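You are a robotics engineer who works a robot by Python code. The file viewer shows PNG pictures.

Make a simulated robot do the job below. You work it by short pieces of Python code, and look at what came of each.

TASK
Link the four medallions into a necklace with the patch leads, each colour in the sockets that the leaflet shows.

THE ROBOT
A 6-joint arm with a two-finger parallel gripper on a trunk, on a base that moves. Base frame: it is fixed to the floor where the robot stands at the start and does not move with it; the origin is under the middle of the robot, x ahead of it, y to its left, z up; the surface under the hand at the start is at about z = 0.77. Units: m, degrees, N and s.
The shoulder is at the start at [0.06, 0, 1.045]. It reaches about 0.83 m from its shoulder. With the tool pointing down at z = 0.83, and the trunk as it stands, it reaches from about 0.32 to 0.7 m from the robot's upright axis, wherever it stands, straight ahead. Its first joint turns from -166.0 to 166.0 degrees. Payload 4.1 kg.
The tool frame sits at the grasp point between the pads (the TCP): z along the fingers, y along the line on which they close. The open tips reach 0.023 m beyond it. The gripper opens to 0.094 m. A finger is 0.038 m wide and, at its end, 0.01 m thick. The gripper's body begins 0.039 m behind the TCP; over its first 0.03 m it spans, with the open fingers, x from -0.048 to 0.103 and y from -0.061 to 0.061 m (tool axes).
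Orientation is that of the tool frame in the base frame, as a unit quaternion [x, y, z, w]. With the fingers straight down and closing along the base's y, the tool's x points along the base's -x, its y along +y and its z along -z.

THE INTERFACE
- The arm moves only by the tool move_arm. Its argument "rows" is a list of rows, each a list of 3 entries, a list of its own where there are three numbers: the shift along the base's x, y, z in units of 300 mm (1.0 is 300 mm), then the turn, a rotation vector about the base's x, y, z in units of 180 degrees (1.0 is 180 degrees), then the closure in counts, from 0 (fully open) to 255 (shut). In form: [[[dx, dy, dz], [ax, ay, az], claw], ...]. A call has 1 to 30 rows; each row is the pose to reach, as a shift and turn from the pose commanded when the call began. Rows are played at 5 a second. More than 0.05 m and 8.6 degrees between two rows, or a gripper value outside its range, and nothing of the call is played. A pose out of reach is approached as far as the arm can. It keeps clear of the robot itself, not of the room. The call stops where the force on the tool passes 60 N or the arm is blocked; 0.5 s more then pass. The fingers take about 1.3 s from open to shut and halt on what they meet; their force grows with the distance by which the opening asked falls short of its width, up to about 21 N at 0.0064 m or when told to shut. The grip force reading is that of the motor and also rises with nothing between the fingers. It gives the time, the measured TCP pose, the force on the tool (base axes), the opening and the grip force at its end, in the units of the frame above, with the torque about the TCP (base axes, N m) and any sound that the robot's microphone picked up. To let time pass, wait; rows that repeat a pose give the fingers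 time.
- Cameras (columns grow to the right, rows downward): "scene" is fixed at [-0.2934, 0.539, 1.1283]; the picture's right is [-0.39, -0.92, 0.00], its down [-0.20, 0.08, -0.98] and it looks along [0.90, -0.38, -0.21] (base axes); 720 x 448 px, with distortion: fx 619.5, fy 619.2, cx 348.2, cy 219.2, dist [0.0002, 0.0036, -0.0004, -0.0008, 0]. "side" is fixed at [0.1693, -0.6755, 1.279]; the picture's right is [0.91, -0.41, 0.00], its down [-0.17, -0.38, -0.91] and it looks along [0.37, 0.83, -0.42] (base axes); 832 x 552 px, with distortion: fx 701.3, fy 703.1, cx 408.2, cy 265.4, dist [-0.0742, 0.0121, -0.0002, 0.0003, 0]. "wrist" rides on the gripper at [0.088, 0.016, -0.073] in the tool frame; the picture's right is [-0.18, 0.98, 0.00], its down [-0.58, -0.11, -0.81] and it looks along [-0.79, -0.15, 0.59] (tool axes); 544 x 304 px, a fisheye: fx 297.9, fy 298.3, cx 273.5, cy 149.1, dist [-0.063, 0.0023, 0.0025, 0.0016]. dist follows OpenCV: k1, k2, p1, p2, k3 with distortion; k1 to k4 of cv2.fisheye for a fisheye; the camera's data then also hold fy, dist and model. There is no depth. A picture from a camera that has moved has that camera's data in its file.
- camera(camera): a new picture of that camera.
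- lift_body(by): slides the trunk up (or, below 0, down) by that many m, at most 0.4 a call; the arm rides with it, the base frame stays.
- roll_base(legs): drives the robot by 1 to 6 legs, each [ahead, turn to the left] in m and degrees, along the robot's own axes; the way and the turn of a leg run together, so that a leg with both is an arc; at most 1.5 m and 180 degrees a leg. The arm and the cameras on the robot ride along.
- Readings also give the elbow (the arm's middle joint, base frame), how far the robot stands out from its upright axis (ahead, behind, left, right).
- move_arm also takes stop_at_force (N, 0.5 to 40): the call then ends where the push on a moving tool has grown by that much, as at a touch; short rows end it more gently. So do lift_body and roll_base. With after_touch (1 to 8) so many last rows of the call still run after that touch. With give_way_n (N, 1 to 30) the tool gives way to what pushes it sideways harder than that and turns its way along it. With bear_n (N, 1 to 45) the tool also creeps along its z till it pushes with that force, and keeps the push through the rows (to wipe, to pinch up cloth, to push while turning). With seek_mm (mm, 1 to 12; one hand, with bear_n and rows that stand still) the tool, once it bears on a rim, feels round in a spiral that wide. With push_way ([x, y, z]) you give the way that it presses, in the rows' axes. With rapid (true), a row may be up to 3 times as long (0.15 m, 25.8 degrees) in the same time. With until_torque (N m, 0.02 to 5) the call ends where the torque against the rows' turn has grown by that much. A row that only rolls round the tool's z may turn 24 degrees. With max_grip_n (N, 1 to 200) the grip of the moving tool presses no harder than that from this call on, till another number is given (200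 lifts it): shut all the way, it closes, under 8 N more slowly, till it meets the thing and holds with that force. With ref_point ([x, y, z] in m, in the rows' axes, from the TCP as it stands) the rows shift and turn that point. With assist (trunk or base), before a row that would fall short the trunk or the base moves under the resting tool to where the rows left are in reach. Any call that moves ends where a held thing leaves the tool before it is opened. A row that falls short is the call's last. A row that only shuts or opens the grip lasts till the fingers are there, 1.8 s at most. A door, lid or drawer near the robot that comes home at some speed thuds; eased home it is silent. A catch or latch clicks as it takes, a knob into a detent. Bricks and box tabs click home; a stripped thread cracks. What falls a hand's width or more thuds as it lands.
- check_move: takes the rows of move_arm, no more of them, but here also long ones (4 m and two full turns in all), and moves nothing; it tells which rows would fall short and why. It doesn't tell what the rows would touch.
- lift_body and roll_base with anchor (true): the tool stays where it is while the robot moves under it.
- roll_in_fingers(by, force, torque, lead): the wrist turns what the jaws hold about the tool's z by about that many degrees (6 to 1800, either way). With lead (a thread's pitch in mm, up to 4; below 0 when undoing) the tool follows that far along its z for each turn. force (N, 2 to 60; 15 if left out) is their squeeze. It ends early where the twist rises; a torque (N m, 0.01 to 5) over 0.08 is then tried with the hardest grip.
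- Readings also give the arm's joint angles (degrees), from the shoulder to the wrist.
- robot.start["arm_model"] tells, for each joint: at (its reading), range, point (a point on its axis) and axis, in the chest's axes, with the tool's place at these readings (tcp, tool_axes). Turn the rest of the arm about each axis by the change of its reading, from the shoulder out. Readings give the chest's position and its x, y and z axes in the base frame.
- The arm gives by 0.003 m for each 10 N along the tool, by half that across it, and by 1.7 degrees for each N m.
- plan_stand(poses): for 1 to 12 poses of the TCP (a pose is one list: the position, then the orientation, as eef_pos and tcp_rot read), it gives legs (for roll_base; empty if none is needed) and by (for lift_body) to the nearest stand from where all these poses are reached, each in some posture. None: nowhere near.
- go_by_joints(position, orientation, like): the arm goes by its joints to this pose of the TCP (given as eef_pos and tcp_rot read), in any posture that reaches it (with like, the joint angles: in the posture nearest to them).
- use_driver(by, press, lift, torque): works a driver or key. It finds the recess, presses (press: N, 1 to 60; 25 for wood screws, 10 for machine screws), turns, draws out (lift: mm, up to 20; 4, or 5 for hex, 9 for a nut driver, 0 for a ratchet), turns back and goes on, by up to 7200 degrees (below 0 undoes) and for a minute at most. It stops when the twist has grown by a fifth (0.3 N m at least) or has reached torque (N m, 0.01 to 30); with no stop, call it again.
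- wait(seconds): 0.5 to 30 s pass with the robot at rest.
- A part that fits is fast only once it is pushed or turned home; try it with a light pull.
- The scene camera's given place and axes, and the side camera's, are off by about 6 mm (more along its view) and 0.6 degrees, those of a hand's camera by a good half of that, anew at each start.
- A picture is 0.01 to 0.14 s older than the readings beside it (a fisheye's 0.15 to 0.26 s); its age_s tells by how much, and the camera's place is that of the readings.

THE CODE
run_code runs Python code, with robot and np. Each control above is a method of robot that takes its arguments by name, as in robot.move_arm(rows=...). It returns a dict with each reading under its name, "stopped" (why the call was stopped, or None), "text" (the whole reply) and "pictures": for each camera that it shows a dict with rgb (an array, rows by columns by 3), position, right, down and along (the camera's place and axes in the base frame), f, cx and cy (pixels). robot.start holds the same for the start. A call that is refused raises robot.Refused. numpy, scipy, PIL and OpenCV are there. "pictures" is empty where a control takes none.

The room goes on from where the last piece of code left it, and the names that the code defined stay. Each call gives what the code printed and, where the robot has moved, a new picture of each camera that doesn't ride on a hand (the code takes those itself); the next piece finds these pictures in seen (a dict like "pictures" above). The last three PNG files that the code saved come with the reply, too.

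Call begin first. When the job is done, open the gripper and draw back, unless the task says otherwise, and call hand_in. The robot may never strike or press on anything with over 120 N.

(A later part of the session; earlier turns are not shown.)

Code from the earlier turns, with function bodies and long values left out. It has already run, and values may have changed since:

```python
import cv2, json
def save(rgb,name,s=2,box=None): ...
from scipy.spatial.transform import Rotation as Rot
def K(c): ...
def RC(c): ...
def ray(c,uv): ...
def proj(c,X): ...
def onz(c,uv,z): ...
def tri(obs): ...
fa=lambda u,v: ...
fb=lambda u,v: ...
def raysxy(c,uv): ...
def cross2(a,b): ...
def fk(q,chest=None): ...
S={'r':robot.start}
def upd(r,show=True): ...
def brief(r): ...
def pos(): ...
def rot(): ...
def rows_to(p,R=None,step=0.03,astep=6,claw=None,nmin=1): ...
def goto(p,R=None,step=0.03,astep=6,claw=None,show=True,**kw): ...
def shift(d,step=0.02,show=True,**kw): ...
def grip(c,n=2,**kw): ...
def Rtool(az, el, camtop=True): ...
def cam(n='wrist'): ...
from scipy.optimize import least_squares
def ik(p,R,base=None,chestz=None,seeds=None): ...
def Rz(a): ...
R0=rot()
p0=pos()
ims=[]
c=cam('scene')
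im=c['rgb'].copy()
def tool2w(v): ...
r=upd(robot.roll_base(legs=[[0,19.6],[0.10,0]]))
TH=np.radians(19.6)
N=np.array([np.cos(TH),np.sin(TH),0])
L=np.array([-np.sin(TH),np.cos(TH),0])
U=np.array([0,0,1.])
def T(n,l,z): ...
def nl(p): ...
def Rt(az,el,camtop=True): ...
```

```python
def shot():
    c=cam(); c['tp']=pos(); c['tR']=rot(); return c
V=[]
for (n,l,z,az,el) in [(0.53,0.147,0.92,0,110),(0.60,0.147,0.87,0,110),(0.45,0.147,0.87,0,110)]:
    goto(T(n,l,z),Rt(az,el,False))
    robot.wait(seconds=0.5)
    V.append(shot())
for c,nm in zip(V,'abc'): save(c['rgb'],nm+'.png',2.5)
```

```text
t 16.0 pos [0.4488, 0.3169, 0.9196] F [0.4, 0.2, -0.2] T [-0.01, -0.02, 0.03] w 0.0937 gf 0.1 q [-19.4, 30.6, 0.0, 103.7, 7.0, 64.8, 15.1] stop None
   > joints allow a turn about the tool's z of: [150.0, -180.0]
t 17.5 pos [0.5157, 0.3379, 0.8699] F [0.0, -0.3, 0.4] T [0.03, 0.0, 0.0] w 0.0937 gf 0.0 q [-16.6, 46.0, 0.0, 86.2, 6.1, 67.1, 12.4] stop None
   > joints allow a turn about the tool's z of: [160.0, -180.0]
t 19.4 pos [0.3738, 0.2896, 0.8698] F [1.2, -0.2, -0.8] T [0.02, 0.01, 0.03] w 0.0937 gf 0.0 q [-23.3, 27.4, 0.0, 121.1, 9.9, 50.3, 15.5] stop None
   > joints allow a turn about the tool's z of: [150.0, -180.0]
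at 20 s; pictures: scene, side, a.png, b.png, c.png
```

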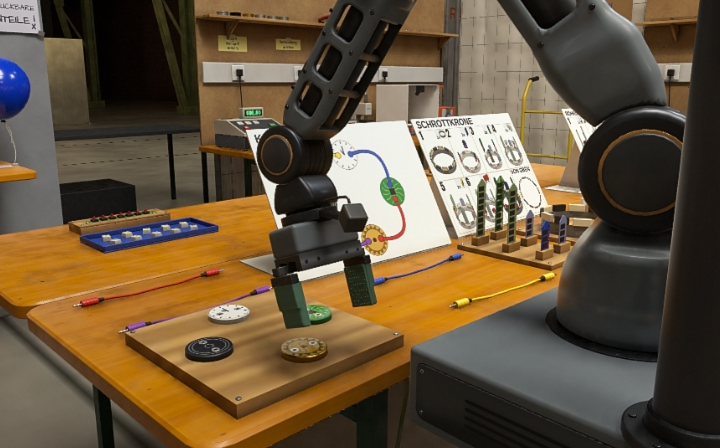

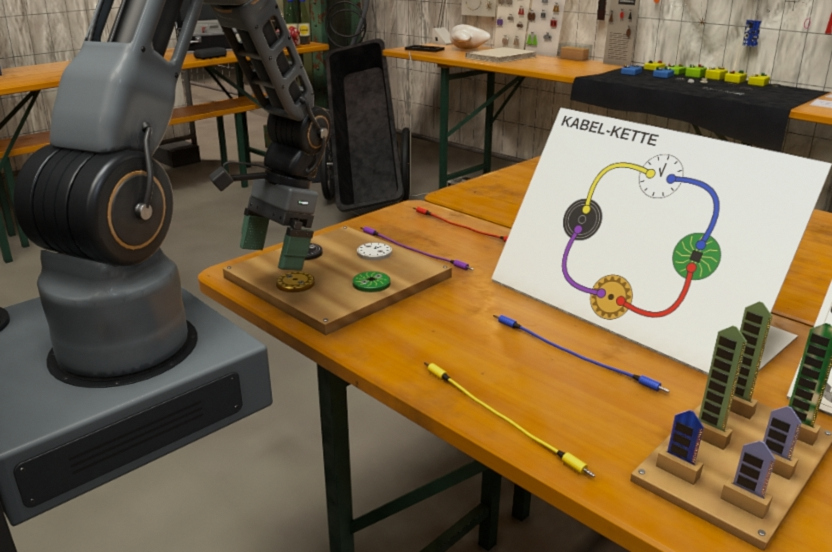

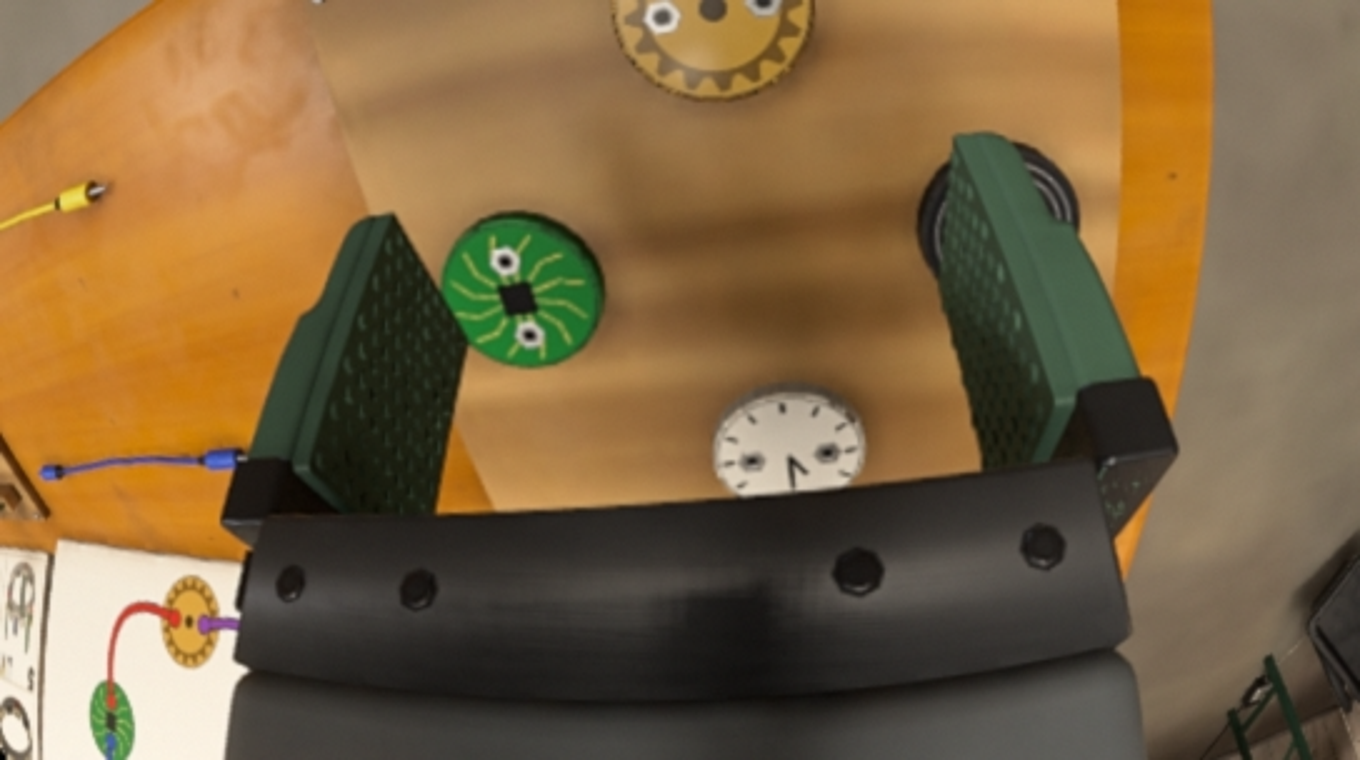

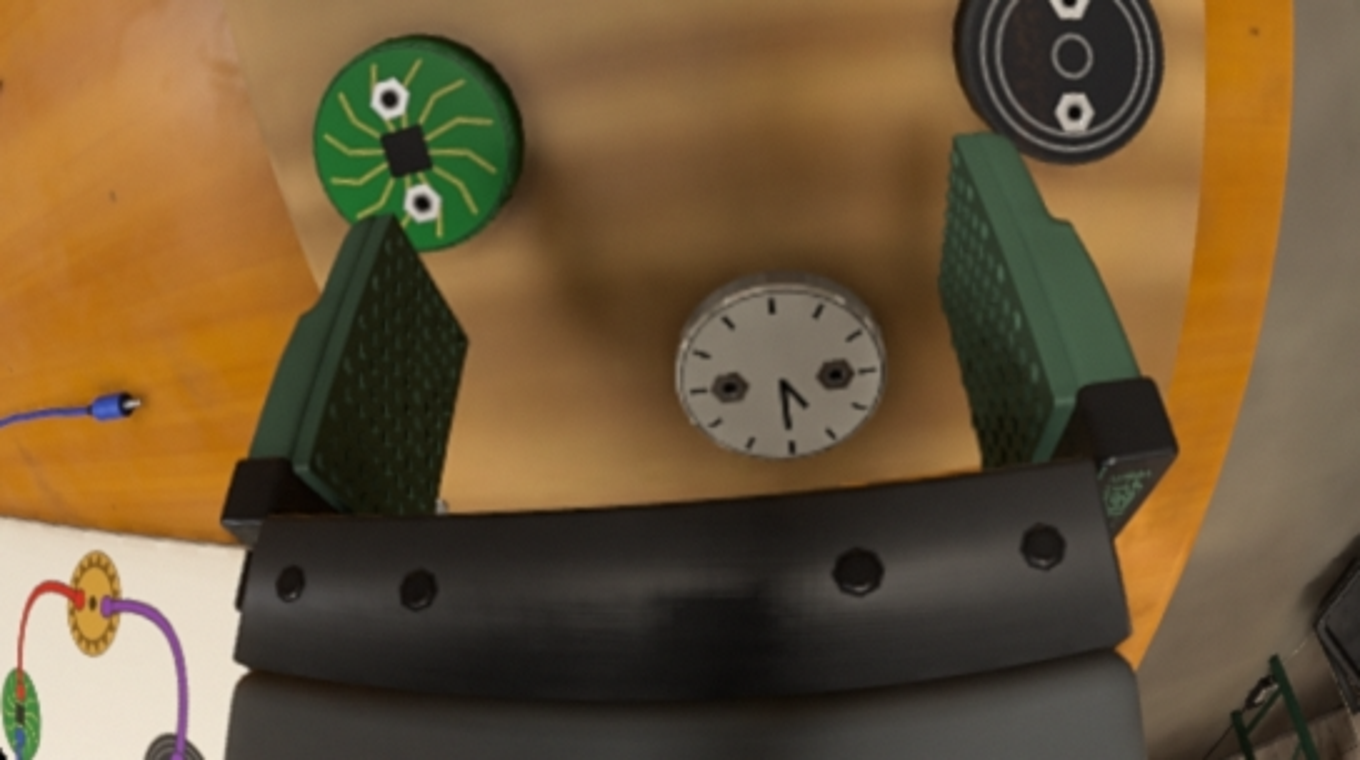

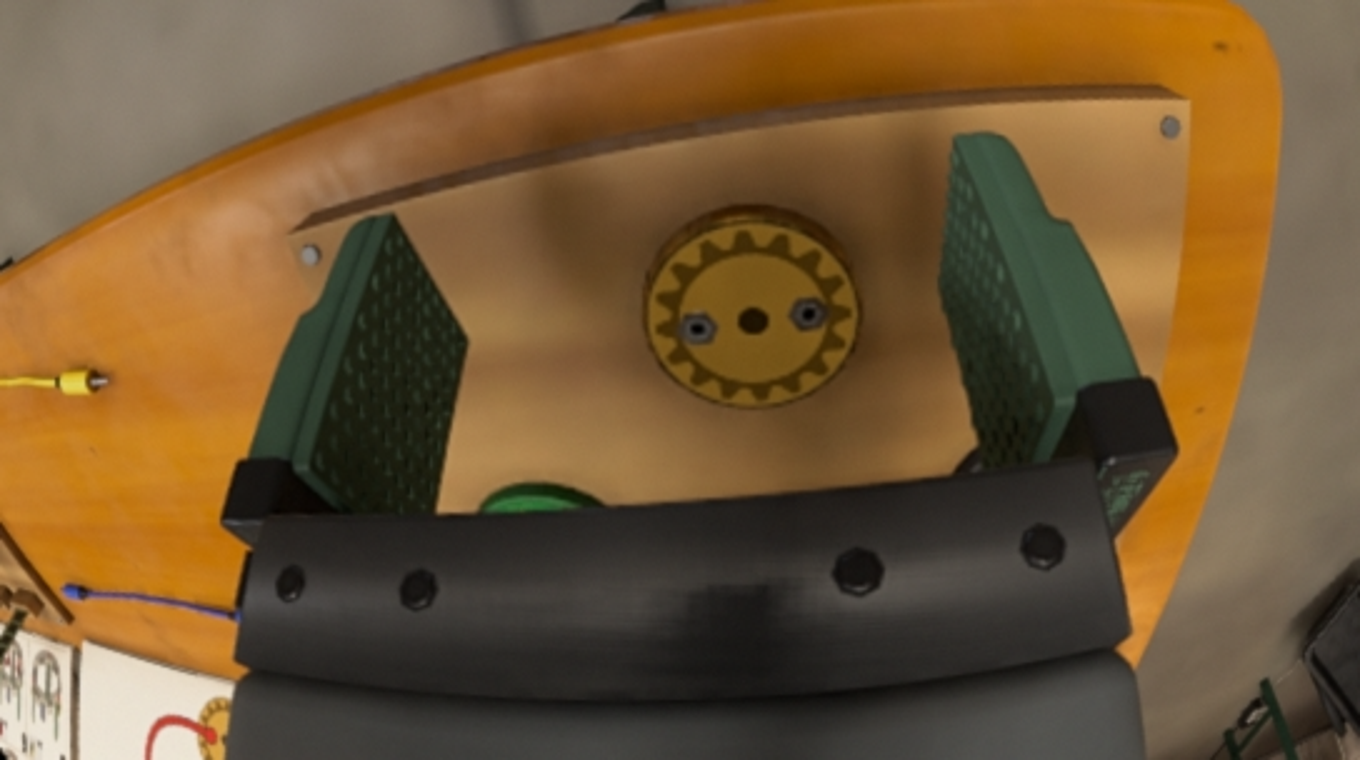

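```python
f25=lambda u,v:np.array([(u+.5)/2.5-.5,(v+.5)/2.5-.5])
SK0={'wR':onz(V[1],f25(730,387),0.797),'wL':onz(V[1],f25(835,374),0.797),'gN':onz(V[1],f25(390,99),0.797),'gF':onz(V[1],f25(422,203),0.797),
'bN':onz(V[1],f25(1069,1),0.797),'bF':onz(V[1],f25(1074,112),0.797),'oR':onz(V[2],f25(697,328),0.797),'oL':onz(V[2],f25(808,314),0.797)}
for k,v in SK0.items(): print(k,nl(v))
cen={m:(SK0[a]+SK0[b])/2 for m,a,b in [('w','wR','wL'),('g','gN','gF'),('b','bN','bF'),('o','oR','oL')]}
def lookpose(X,R,d=0.17,uv=(0.0,-0.2)):
    # TCP such that X is seen at distance d a bit above the picture's middle
    cp=np.array([0.088,0.016,-0.073]);al=np.array([-0.79,-0.15,0.59]);dn=np.array([-0.58,-0.11,-0.81]);rt=np.array([-0.18,0.98,0])
    v=al+uv[0]*rt+uv[1]*dn;v/=np.linalg.norm(v)
    return X-R@(cp+d*v)
for m,az,el,d in [('b',0,100,0.165),('b',70,100,0.165),('w',70,100,0.165),('g',70,100,0.165),('o',70,100,0.165),('o',130,105,0.165),('w',130,105,0.2),('g',0,100,0.165),
                  ('g',-70,100,0.165),('o',-70,100,0.165),('b',-70,100,0.165),('w',-70,100,0.165),('w',-120,100,0.2),('b',-50,100,0.26)]:
    R=Rt(az,el,False);p=lookpose(cen[m],R,d)
    assert p[2]>0.845,p
    r=goto(p,R,show=False,astep=8)
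    if r['stopped']: brief(r);break
    robot.wait(seconds=0.5)
    V.append(shot());print(m,az,pos(),r['joint angles'])
def mosaic(ims,nc,name,s=1):
    h,w=ims[0].shape[:2];nr=-(-len(ims)//nc);M=np.zeros((nr*h,nc*w,3),np.uint8)
    for i,a in enumerate(ims): M[i//nc*h:i//nc*h+h,i%nc*w:i%nc*w+w]=a
    save(M,name,s)
mosaic([c['rgb'] for c in V[3:]],3,'a.png')
```

```text
wR [0.6611 0.144  0.797 ]
wL [0.6606 0.1736 0.797 ]
gN [0.5636 0.0727 0.797 ]
gF [0.5932 0.073  0.797 ]
bN [0.5609 0.2415 0.797 ]
bF [0.59   0.2418 0.797 ]
oR [0.4917 0.1387 0.797 ]
oL [0.4914 0.1685 0.797 ]
b 0 [0.4481 0.4211 0.8474] [-30.0, 44.4, 0.0, 92.3, 6.3, 52.4, 25.5]
b 70 [0.4583 0.4074 0.8498] [-32.2, 43.3, 0.0, 94.0, -7.7, 51.1, -33.1]
w 70 [0.5635 0.3607 0.851 ] [-20.0, 49.1, 0.0, 82.7, -9.4, 54.7, -44.6]
g 70 [0.516  0.2502 0.8481] [-12.7, 35.5, 0.0, 109.8, -13.2, 40.7, -47.2]
o 70 [0.4055 0.2965 0.8488] [-27.7, 29.1, 0.0, 122.0, -11.2, 37.0, -33.3]
o 130 [0.4165 0.3008 0.8469] [-30.7, 27.2, 0.0, 126.6, -32.9, 27.3, -70.6]
w 130 [0.5874 0.356  0.883 ] [-20.1, 43.1, 0.0, 88.0, -19.9, 45.6, -96.5]
g 0 [0.5045 0.2599 0.8477] [-10.4, 36.7, 0.0, 107.2, 2.2, 46.3, 8.2]
g -70 [0.5175 0.2758 0.8505] [-8.1, 35.7, 0.0, 108.8, 15.7, 38.8, 64.8]
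o -70 [0.4068 0.3221 0.8481] [-22.6, 28.4, 0.0, 123.6, 20.4, 29.0, 74.5]
b -70 [0.4561 0.4332 0.8486] [-28.2, 42.0, 0.0, 96.9, 15.9, 40.8, 85.4]
w -70 [0.5644 0.381  0.8483] [-15.8, 48.7, 0.0, 83.6, 13.6, 49.1, 76.6]
w -120 [0.5861 0.4022 0.8802] [-17.4, 46.3, 0.0, 82.0, 9.8, 44.9, 130.4]
b -50 [0.4143 0.4663 0.9286] [-34.7, 34.7, 0.0, 93.3, 12.2, 53.9, 76.8]
at 52 s; pictures: scene, side, a.png
```

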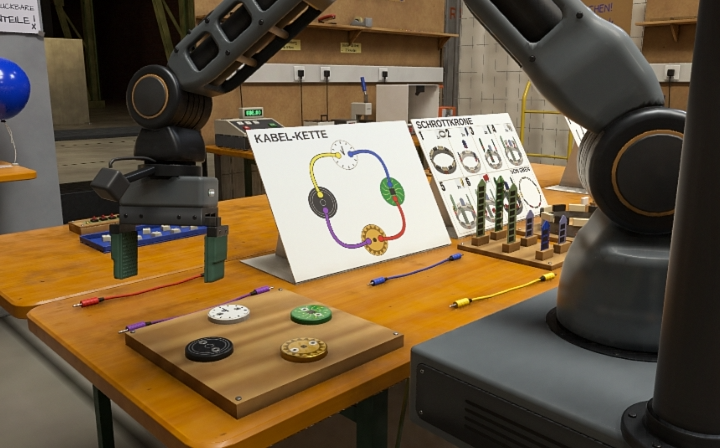

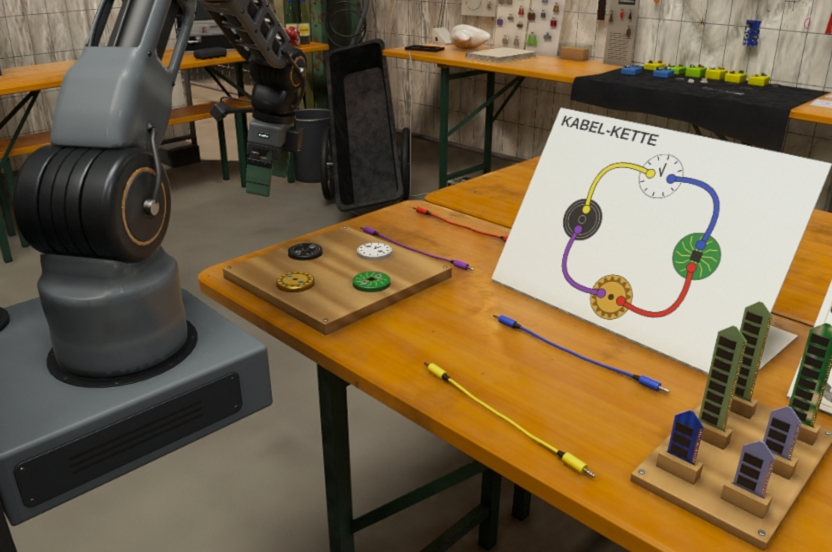

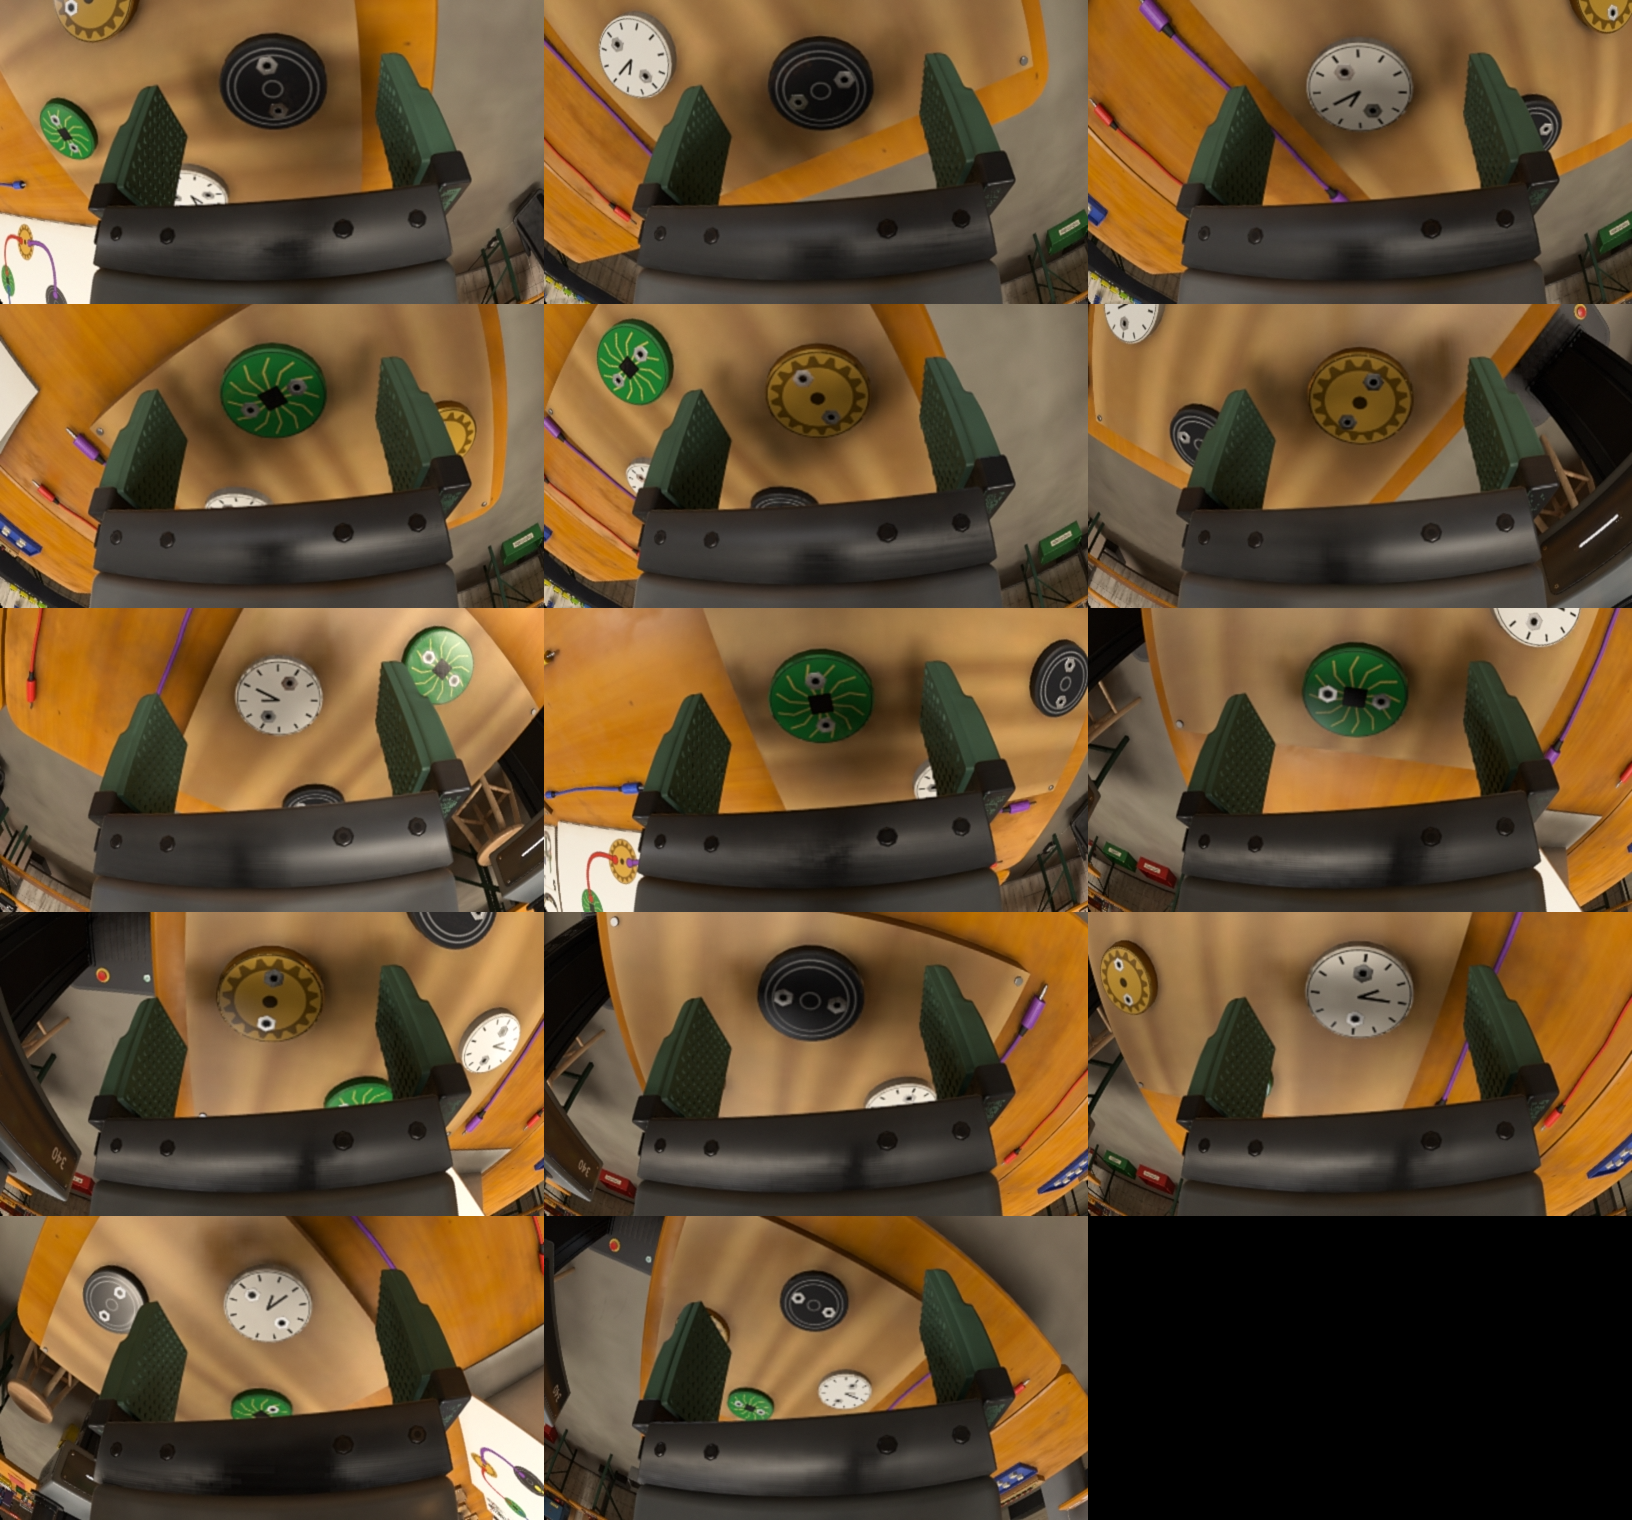

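```python
from scipy import ndimage as ndi
CAL=np.zeros(6)
def cal(c,x=None):
    x=CAL if x is None else x
    d=dict(c);R=RC(c);R2=R@Rot.from_rotvec(x[3:]).as_matrix()
    d['position']=c['position']+R@x[:3];d['right'],d['down'],d['along']=R2.T
    return d
def rectify(c,X0,e1,e2,h1,h2,res):
    a=np.arange(-h1,h1+1e-9,res);b=np.arange(-h2,h2+1e-9,res);A,B=np.meshgrid(a,b)
    X=X0+A[...,None]*e1+B[...,None]*e2
    uv=proj(c,X.reshape(-1,3)).reshape(A.shape+(2,)).astype(np.float32)
    return cv2.remap(c['rgb'],uv[...,0],uv[...,1],cv2.INTER_CUBIC),X
mask=np.ones((304,544),np.uint8)
for poly in [[(85,210),(120,120),(155,82),(190,135),(178,205)],[(378,48),(408,50),(474,170),(455,215),(392,190),(372,110)],[(90,202),(270,196),(440,180),(460,304),(85,304)]]:
    cv2.fillPoly(mask,[np.array(poly)],0)
mask=cv2.erode(mask,np.ones((15,15)),borderValue=0)
def findhole(c,X,rng=0.005):
    res=0.0002
    im,XX=rectify(c,X,-L,-N,0.011,0.011,res)
    g=np.log(im.astype(float).mean(2)+8)
    yy,xx=np.mgrid[-22:23,-22:23]*res;rr=np.hypot(xx,yy)
    k0=(rr<0.0017)*1.;k0/=k0.sum()
    ins=ndi.convolve(g,k0)
    ang=np.arctan2(yy,xx);secs=[]
    for i in range(6):
        k=((rr>0.003)&(rr<0.0042)&(np.floor((ang+np.pi)/(np.pi/3))%6==i))*1.;secs.append(ndi.correlate(g,k/k.sum()))
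    secs=np.array(secs);sco=0.5*secs.mean(0)+0.5*secs.min(0)-ins
    d=np.linalg.norm(XX-X,axis=2);sco[d>rng]=-9
    i,j=np.unravel_index(sco.argmax(),sco.shape)
    # refine: centroid of the dark spot
    gl=im.astype(float).mean(2);dd=np.linalg.norm(XX-XX[i,j],axis=2)
    ring=np.percentile(gl[(dd>0.003)&(dd<0.0042)],25);dark=gl[dd<0.0012].mean()
    w=np.clip((ring*0.7+dark*0.3-gl)/(ring-dark+1e-6),0,0.5)*(dd<0.0031)
    Xc=(XX*w[...,None]).sum((0,1))/max(w.sum(),1e-9)
    im=im.copy();q=(Xc-XX[0,0]);cv2.circle(im,(int(round(q@-L/res)),int(round(q@-N/res))),1,(255,0,0),-1)
    return Xc,sco[i,j],im
SK=dict(SK0);names=list(SK)
for it,rng in enumerate((0.0065,0.003)):
    obs=[];pat=[]
    for vi,c in enumerate(V):
        cc=cal(c)
        for k in names:
            uv=proj(cc,SK[k]);u,v=np.round(uv).astype(int)
            if not(0<=u<544 and 0<=v<304 and mask[v,u]) or np.linalg.norm(SK[k]-c['position'])>0.27: continue
            X,s,im=findhole(cc,SK[k],rng)
            if s>0.4: obs.append((vi,k,proj(cc,X)));pat.append(im)
    def f(x):
        cs=[cal(c,x[:6]) for c in V];Xs=dict(zip(names,x[6:].reshape(-1,3)))
        return np.concatenate([proj(cs[vi],Xs[k])-uv for vi,k,uv in obs]+[x[:3]/0.004*0.3,x[3:6]/0.007*0.3])
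    o=least_squares(f,np.r_[CAL,np.array([SK[k] for k in names]).ravel()],loss='soft_l1',f_scale=0.5,x_scale=0.001)
    CAL=o.x[:6];SK=dict(zip(names,o.x[6:].reshape(-1,3)))
    e=o.fun[:-6].reshape(-1,2)
    print(len(obs),'rms',np.sqrt((e**2).mean()),'med',np.median(np.abs(e)),CAL[:3]*1000,np.degrees(CAL[3:]))
for k in names: print(k,SK[k],nl(SK[k]))
for (vi,k,uv),ee in zip(obs,e): print(vi,k,np.round(ee,1),end='; ')
mosaic(pat,12,'a.png')
```

```text
56 rms 0.5815505282912496 med 0.3077019675106314 [ 0.1664 -3.1385  0.5655] [-0.3552  0.5154 -0.3725]
55 rms 0.5687582855648808 med 0.3079733988965785 [ 0.1779 -3.1985  0.7142] [-0.3295  0.5157 -0.3879]
wR [0.5732 0.3589 0.7947] [0.6604 0.1459 0.7947]
wL [0.5621 0.3866 0.7948] [0.6592 0.1756 0.7948]
gN [0.506  0.2581 0.7945] [0.5633 0.0734 0.7945]
gF [0.5338 0.269  0.7946] [0.5931 0.0743 0.7946]
bN [0.4444 0.4157 0.7954] [0.5581 0.2425 0.7954]
bF [0.4721 0.4264 0.7954] [0.5878 0.2433 0.7954]
oR [0.4153 0.2973 0.7946] [0.491  0.1408 0.7946]
oL [0.4047 0.3252 0.7946] [0.4904 0.1706 0.7946]
0 gN [0.6 0.6]; 0 oR [-0.3  0.4]; 1 wR [-0.1 -0.1]; 1 wL [-0.3 -0.4]; 1 gN [-0.1  0.1]; 1 gF [-0.   0.2]; 1 bF [ 0.2 -0.1]; 2 oR [ 0.3 -0.3]; 2 oL [ 0.1 -0.1]; 3 gN [ 0.5 -0.3]; 3 gF [ 0.5 -0.2]; 3 bN [ 0.5 -0.1]; 3 bF [ 0.2 -0.2]; 4 wR [-0.9 -0.3]; 4 wL [-0.6 -0.5]; 4 bN [ 0.2 -0.2]; 4 bF [ 0.1 -0.2]; 5 wR [0.3 0.3]; 5 wL [0.9 0.2]; 5 oL [ 0.1 -0.3]; 6 gN [ 0.2 -0.4]; 6 gF [ 0.2 -0.4]; 7 gN [0.2 1.1]; 7 gF [-0.   1.2]; 7 oR [1.  0.2]; 7 oL [0.4 0.4]; 8 wL [-1.5 -0.2]; 8 bF [-1.6  0.1]; 8 oR [-1.3 -1.5]; 8 oL [-1.4 -1.5]; 9 wR [0.3 0.7]; 9 wL [0.7 0.9]; 9 gF [-0.2  0.1]; 10 gN [-0.5  0.1]; 10 gF [-0.5  0.3]; 10 bN [-0.4  0.3]; 10 bF [-0.4  0.1]; 11 wR [-1.2 -0. ]; 11 gN [-0.3  0.1]; 11 gF [-0.3 -0. ]; 12 wR [0.2 0.1]; 12 oR [-0.7  0.4]; 12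 oL [-0.4  0.2]; 13 bN [-1.   0.6]; 13 bF [-1.3  0.4]; 14 wR [1.2 0.1]; 14 wL [ 0.7 -0.1]; 14 oR [-0.1 -0. ]; 14 oL [-0.1 -0.1]; 15 wR [ 0.3 -0.9]; 15 wL [ 0.2 -0.5]; 15 bN [-0.1 -0.4]; 15 bF [ 0.  -0.3]; 16 bN [0.6 0.2]; 16 bF [0.5 0.1];
at 52 s; pictures: a.png
```

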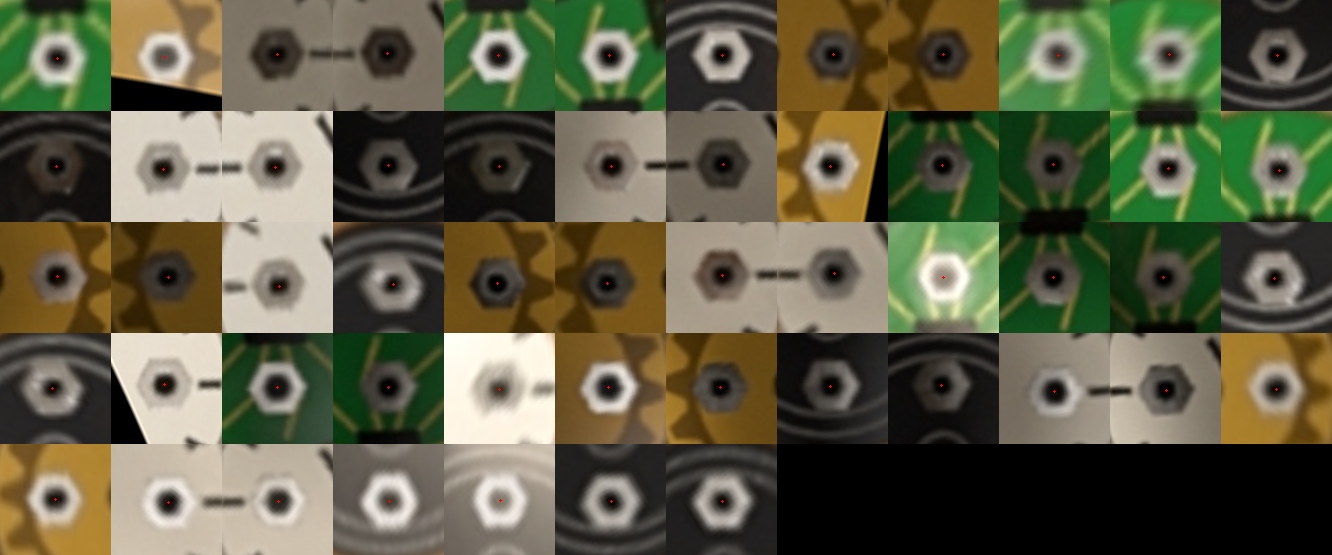

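```python
for k in names: SK[k][2]=0.7948
def shot():
    c=cal(cam()); c['tp']=pos(); c['tR']=rot(); return c
goto(T(0.50,0.0,0.98),Rt(-50,100,False),show=False)
print(S['r']['joint angles'])
Rp=Rt(85,32)
print(ik(T(0.479,-0.19,0.88),Rp))
rows=rows_to(T(0.479,-0.19,0.90),Rp)
print(len(rows),robot.check_move(rows=rows)['text'])
```

```text
[3.4, 9.3, 0.0, 121.8, 8.8, 56.2, 40.8]
[array([ 47.3,  45.3,   0. , 102.4,  39. ,  81.9,  23.4]), array([  47.3,   45.3,    0. ,  102.4, -141. ,  -81.9, -156.7])]
11 every row is in reach
at 55 s; pictures: scene, side
```

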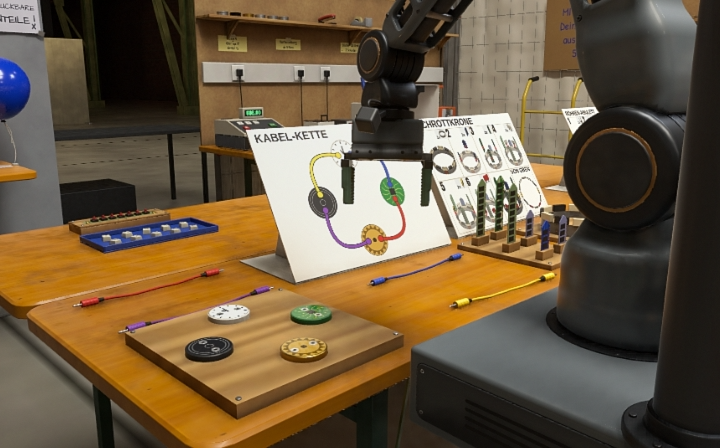

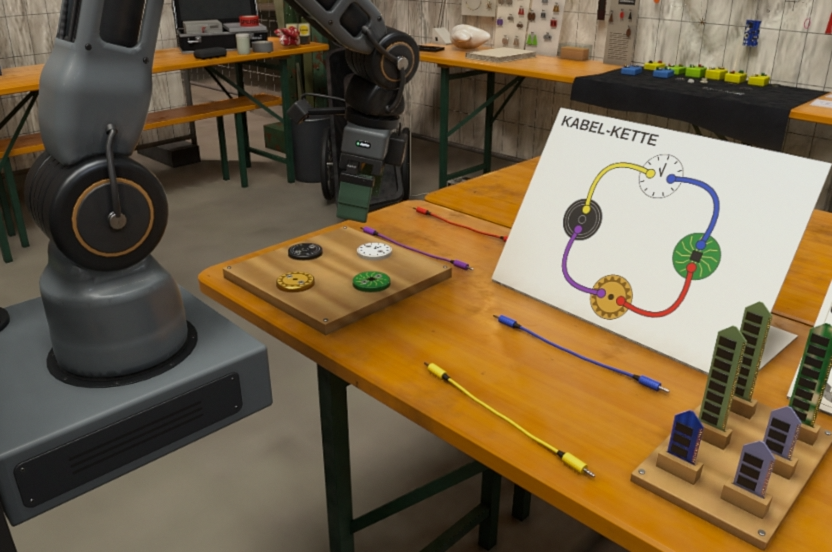

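```python
goto(T(0.479,-0.19,0.90),Rp); robot.wait(seconds=0.5); c1=shot()
goto(T(0.479,-0.19,0.835),Rp); robot.wait(seconds=0.5); c2=shot()
def topview(c,X,h1=0.04,h2=0.04,res=0.0001,grid=0.01):
    # up = +n, right = -l ; grid lines on whole centimetres of the table frame
    q=nl(X);X0=T(round(q[0],2),round(q[1],2),q[2])
    im,XX=rectify(c,X0,-L,-N,h1,h2,res);im=np.ascontiguousarray(im);q0=nl(XX[0,0])
    ov=im.copy();st=int(round(grid/res))
    for j in range(0,im.shape[1],st):
        cv2.line(ov,(j,0),(j,im.shape[0]),(0,255,255),1);cv2.putText(im,'%.0f'%((q0[1]-j*res)*1000),(j+2,12),0,0.42,(255,255,255),1)
    for i in range(0,im.shape[0],st):
        cv2.line(ov,(0,i),(im.shape[1],i),(0,255,255),1);cv2.putText(im,'%.0f'%((q0[0]-i*res)*1000),(2,i-3),0,0.42,(255,255,255),1)
    return cv2.addWeighted(im,0.75,ov,0.25,0)
save(c2['rgb'],'a.png',2)
mosaic([topview(c,T(0.48,-0.17,0.776),0.04,0.03) for c in (c1,c2)],2,'b.png')
```

```text
t 57.4 pos [0.5138, -0.0177, 0.9005] F [0.6, 0.9, -0.2] T [0.0, 0.01, -0.03] w 0.0937 gf 0.1 q [47.3, 42.4, 0.0, 103.3, 39.1, 83.6, 24.8] stop None
   > joints allow a turn about the tool's z of: [140.0, -190.0]
t 58.9 pos [0.5175, -0.0193, 0.8354] F [0.0, -0.2, 0.1] T [0.01, -0.01, 0.04] w 0.0937 gf 0.0 q [47.3, 52.2, 0.0, 99.7, 39.5, 78.8, 20.8] stop None
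   > joints allow a turn about the tool's z of: [150.0, -190.0]
at 59 s; pictures: scene, side, a.png, b.png
```

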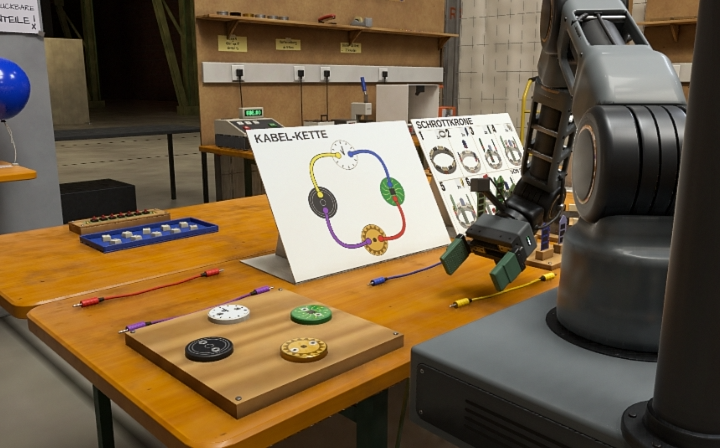

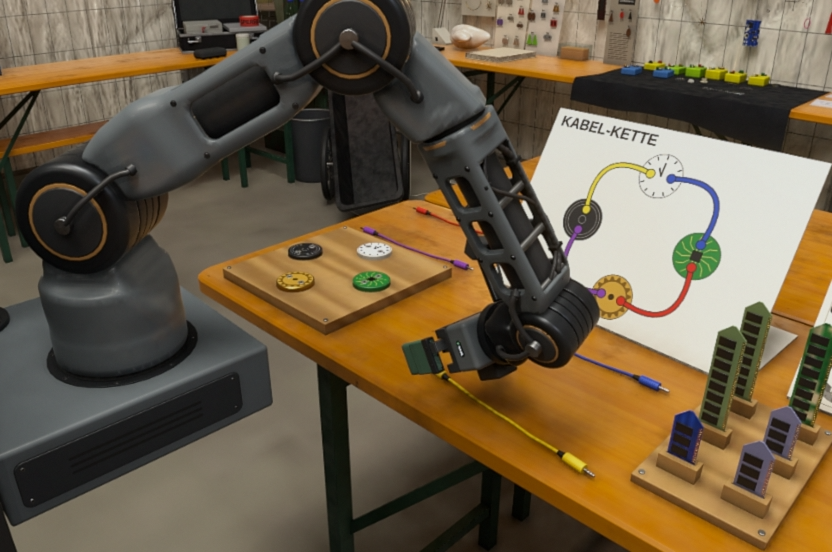

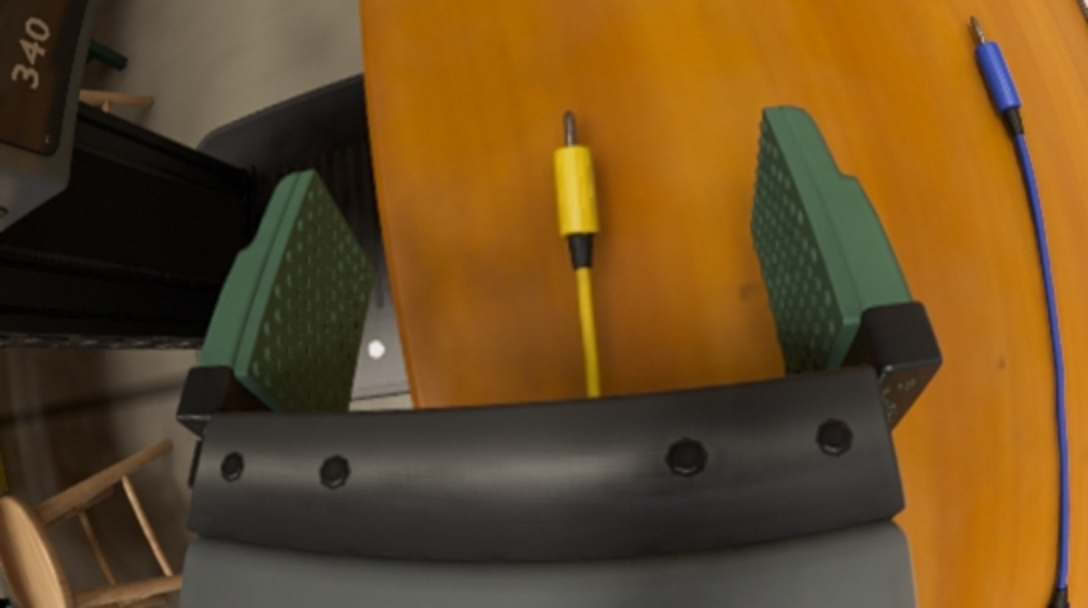

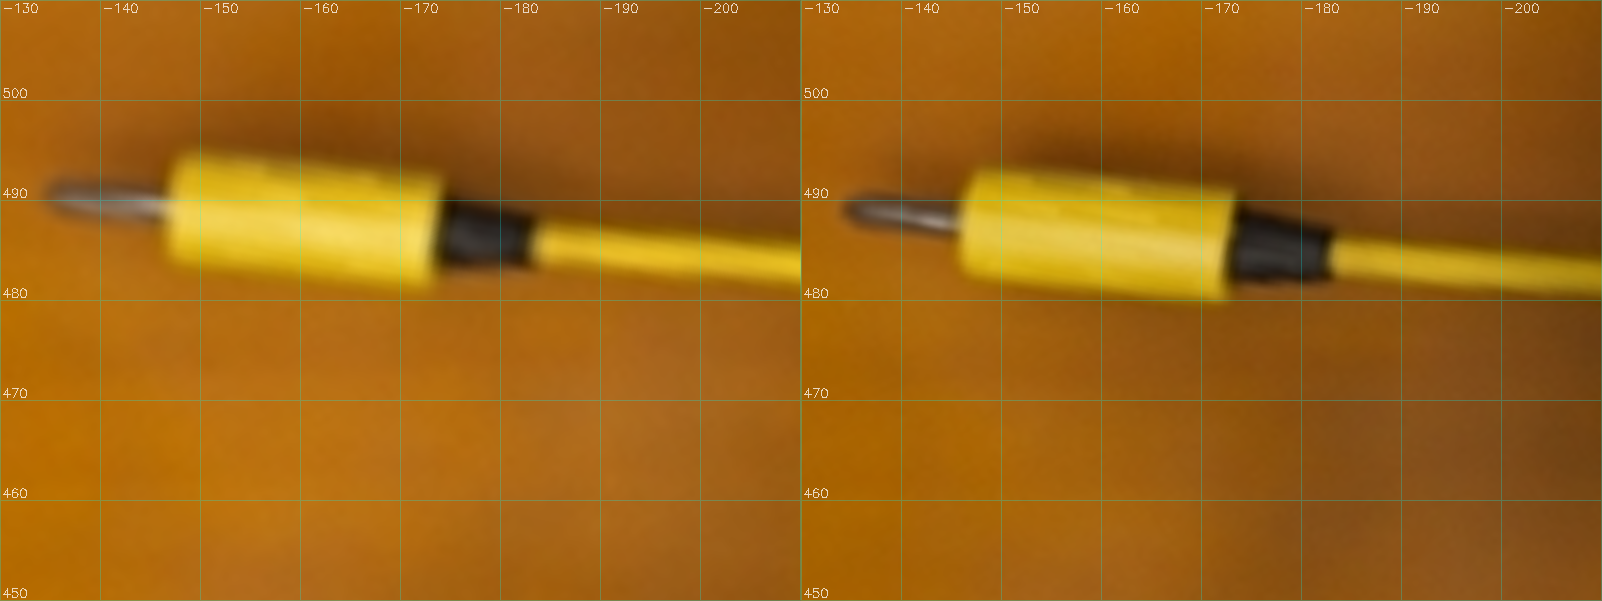

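```python
COR=np.array([-0.019,0,0.023])
def corner(): return pos()+rot()@COR
def azel():
    R=rot();z=nl(R[:,2]);y=nl(R[:,1])
    return np.round([np.degrees(np.arctan2(z[1],z[0])),np.degrees(np.arcsin(-z[2])),np.degrees(np.arcsin(y[2]))],2)
Rp=Rt(84.7,28)
goto(T(0.4859,-0.1664,0.786)-Rp@COR,Rp,step=0.015,claw=100); robot.wait(seconds=0.5); c2=shot()
print(nl(corner()),azel())
save(c2['rgb'],'a.png',2)
mosaic([topview(c2,T(0.48,-0.16,0.7745),0.04,0.03)],1,'b.png')
save(cam('side')['rgb'],'c.png',4,(380,280,640,460))
```

```text
t 60.3 pos [0.5155, -0.0042, 0.8139] F [0.1, -0.6, 0.2] T [-0.01, 0.01, 0.0] w 0.0571 gf 0.1 q [46.1, 56.4, 0.0, 98.8, 42.1, 79.2, 18.6] stop None
   > joints allow a turn about the tool's z of: [150.0, -190.0]
[ 0.4852 -0.1657  0.7863] [84.85 28.36  0.02]
at 61 s; pictures: scene, side, a.png, b.png, c.png
```

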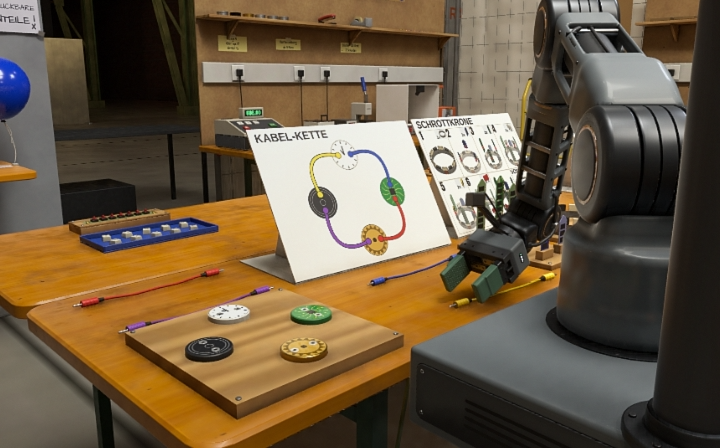

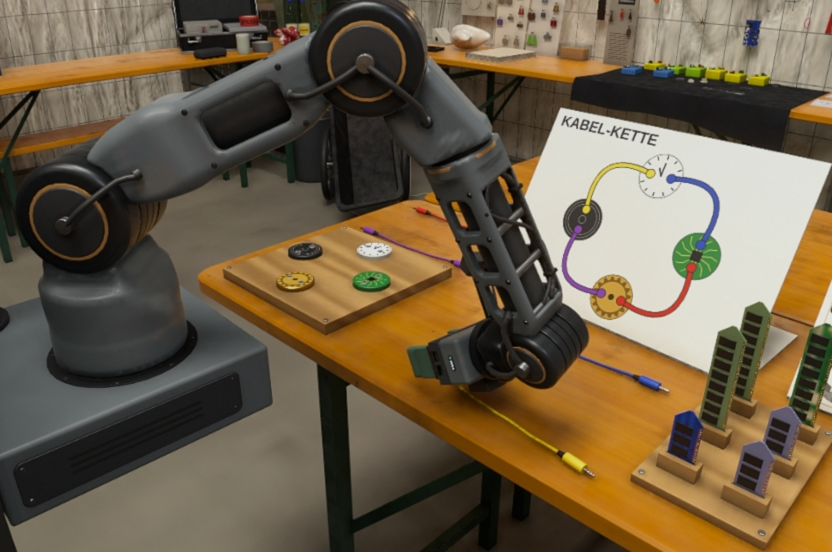

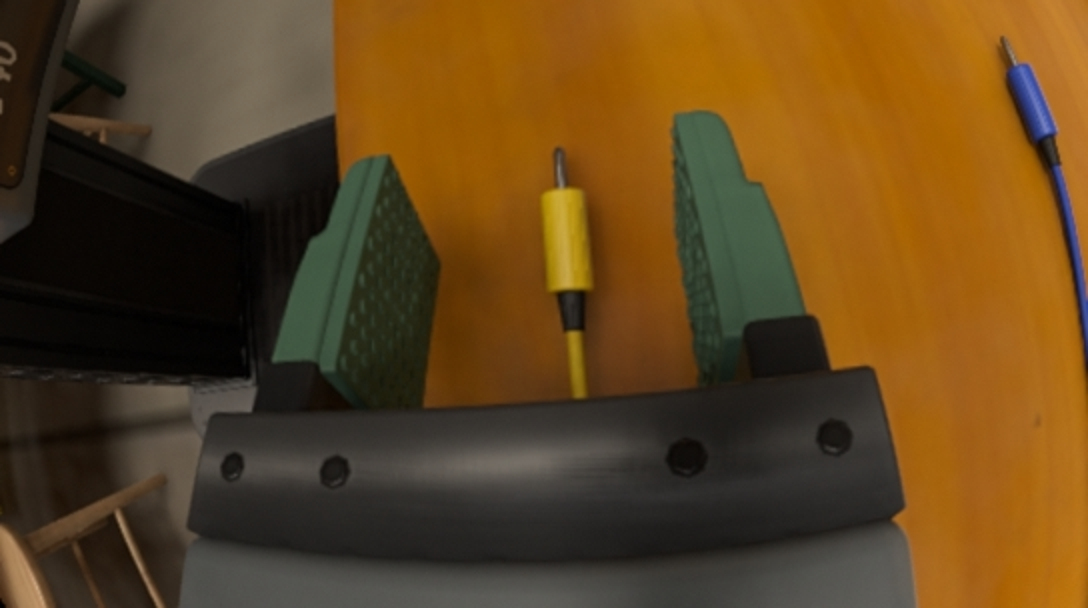

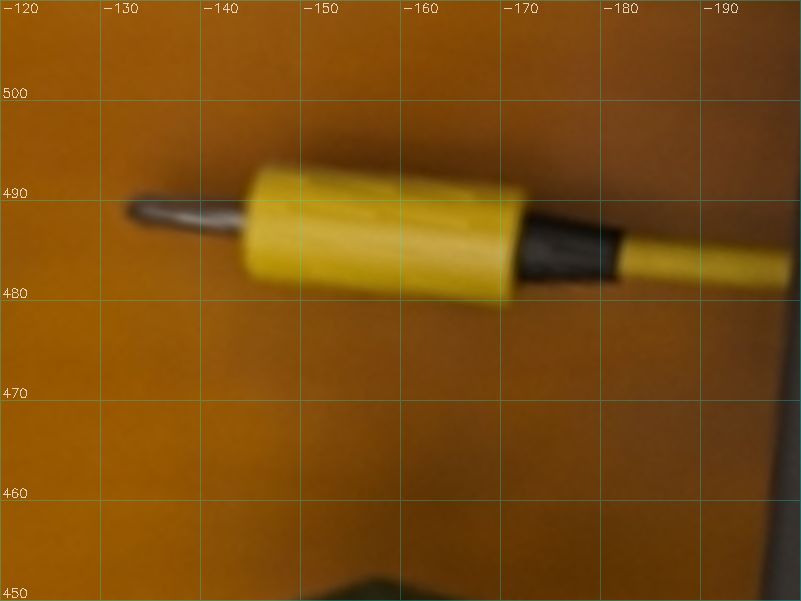

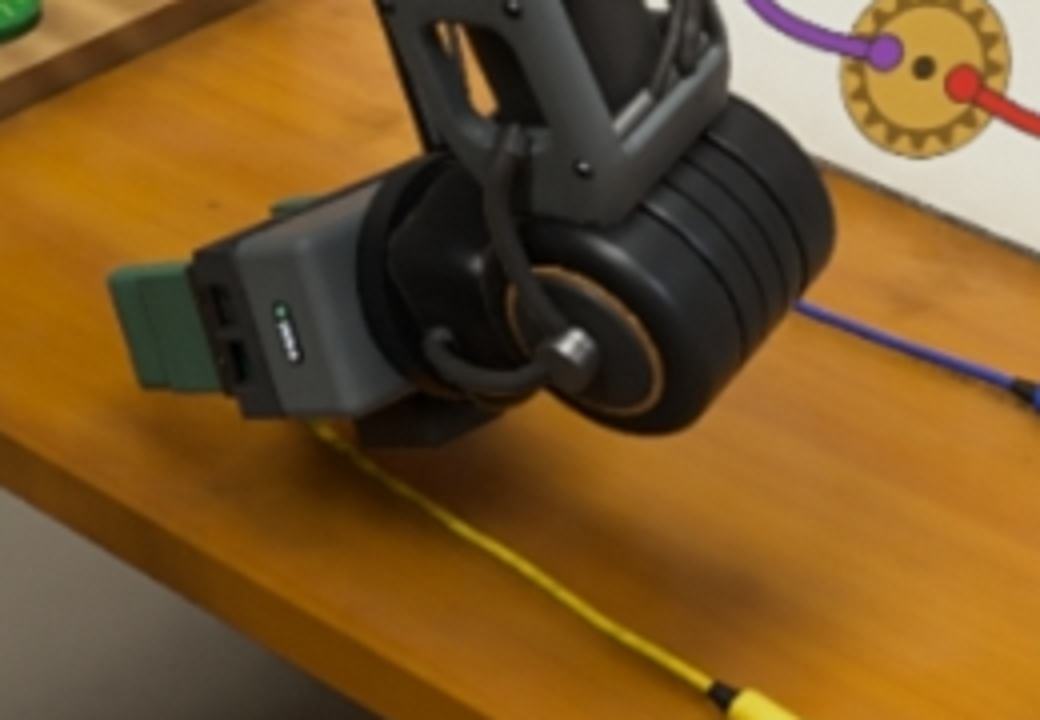

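```python
w=S['r']['width']
for v in [(0.019,-w/2,0.023),(-0.019,-w/2,0.023),(0.019,w/2,0.023),(-0.019,w/2,0.023)]:
    print(v,proj(c2,tool2w(v))*2+.5)
grip(175)
shift(T(0.0008,0.0005,-0.008),step=0.004)
print(nl(corner()))
r=shift([0,0,-0.014],step=0.0007,stop_at_force=2.5)
print(nl(corner()),azel())
r=upd(robot.wait(seconds=0.6))
```

```text
(0.019, -0.02855, 0.023) [390.1286 157.8611]
(-0.019, -0.02855, 0.023) [444.818  272.1023]
(0.019, 0.02855, 0.023) [676.0675 117.5211]
(-0.019, 0.02855, 0.023) [679.1568 246.1518]
t 62.0 pos [0.5154, -0.0043, 0.814] F [-0.1, -0.1, 0.0] T [0.02, -0.02, 0.0] w 0.0302 gf 0.0 q [46.2, 56.4, 0.0, 98.8, 42.1, 79.2, 18.7] stop None
   > mean force: [0.08, 0.21, 0.03]
   > joints allow a turn about the tool's z of: [150.0, -190.0]
t 62.9 pos [0.5168, -0.0035, 0.8048] F [0.0, -0.1, 0.2] T [0.04, -0.02, 0.0] w 0.0302 gf 0.0 q [46.0, 57.9, 0.0, 97.7, 42.3, 78.8, 18.4] stop None
   > joints allow a turn about the tool's z of: [150.0, -190.0]
[ 0.4867 -0.1655  0.7772]
t 65.7 pos [0.5155, -0.0035, 0.7985] F [-0.5, -0.3, 0.4] T [0.03, 0.0, 0.02] w 0.0302 gf 0.0 q [46.1, 58.9, 0.0, 97.2, 42.3, 78.5, 18.0] stop stopped in row 11: the force on the tool changed by as much as was asked; the commanded pose now lies on the row's line, as far along as the tool got
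   > joints allow a turn about the tool's z of: [150.0, -190.0]
   > stopped in row 11: the force on the tool changed by as much as was asked; the commanded pose now lies on the row's line, as far along as the tool got
[ 0.4855 -0.1651  0.7709] [84.85 28.36  0.02]
t 66.3 pos [0.5166, -0.0027, 0.7967] F [0.4, -0.3, 0.0] T [-0.03, 0.0, 0.01] w 0.0302 gf 0.0 q [46.0, 58.9, 0.0, 97.2, 42.4, 78.5, 18.1] stop None
   > mean force: [0.28, -0.01, 0.02]
at 66 s; pictures: scene, side
```

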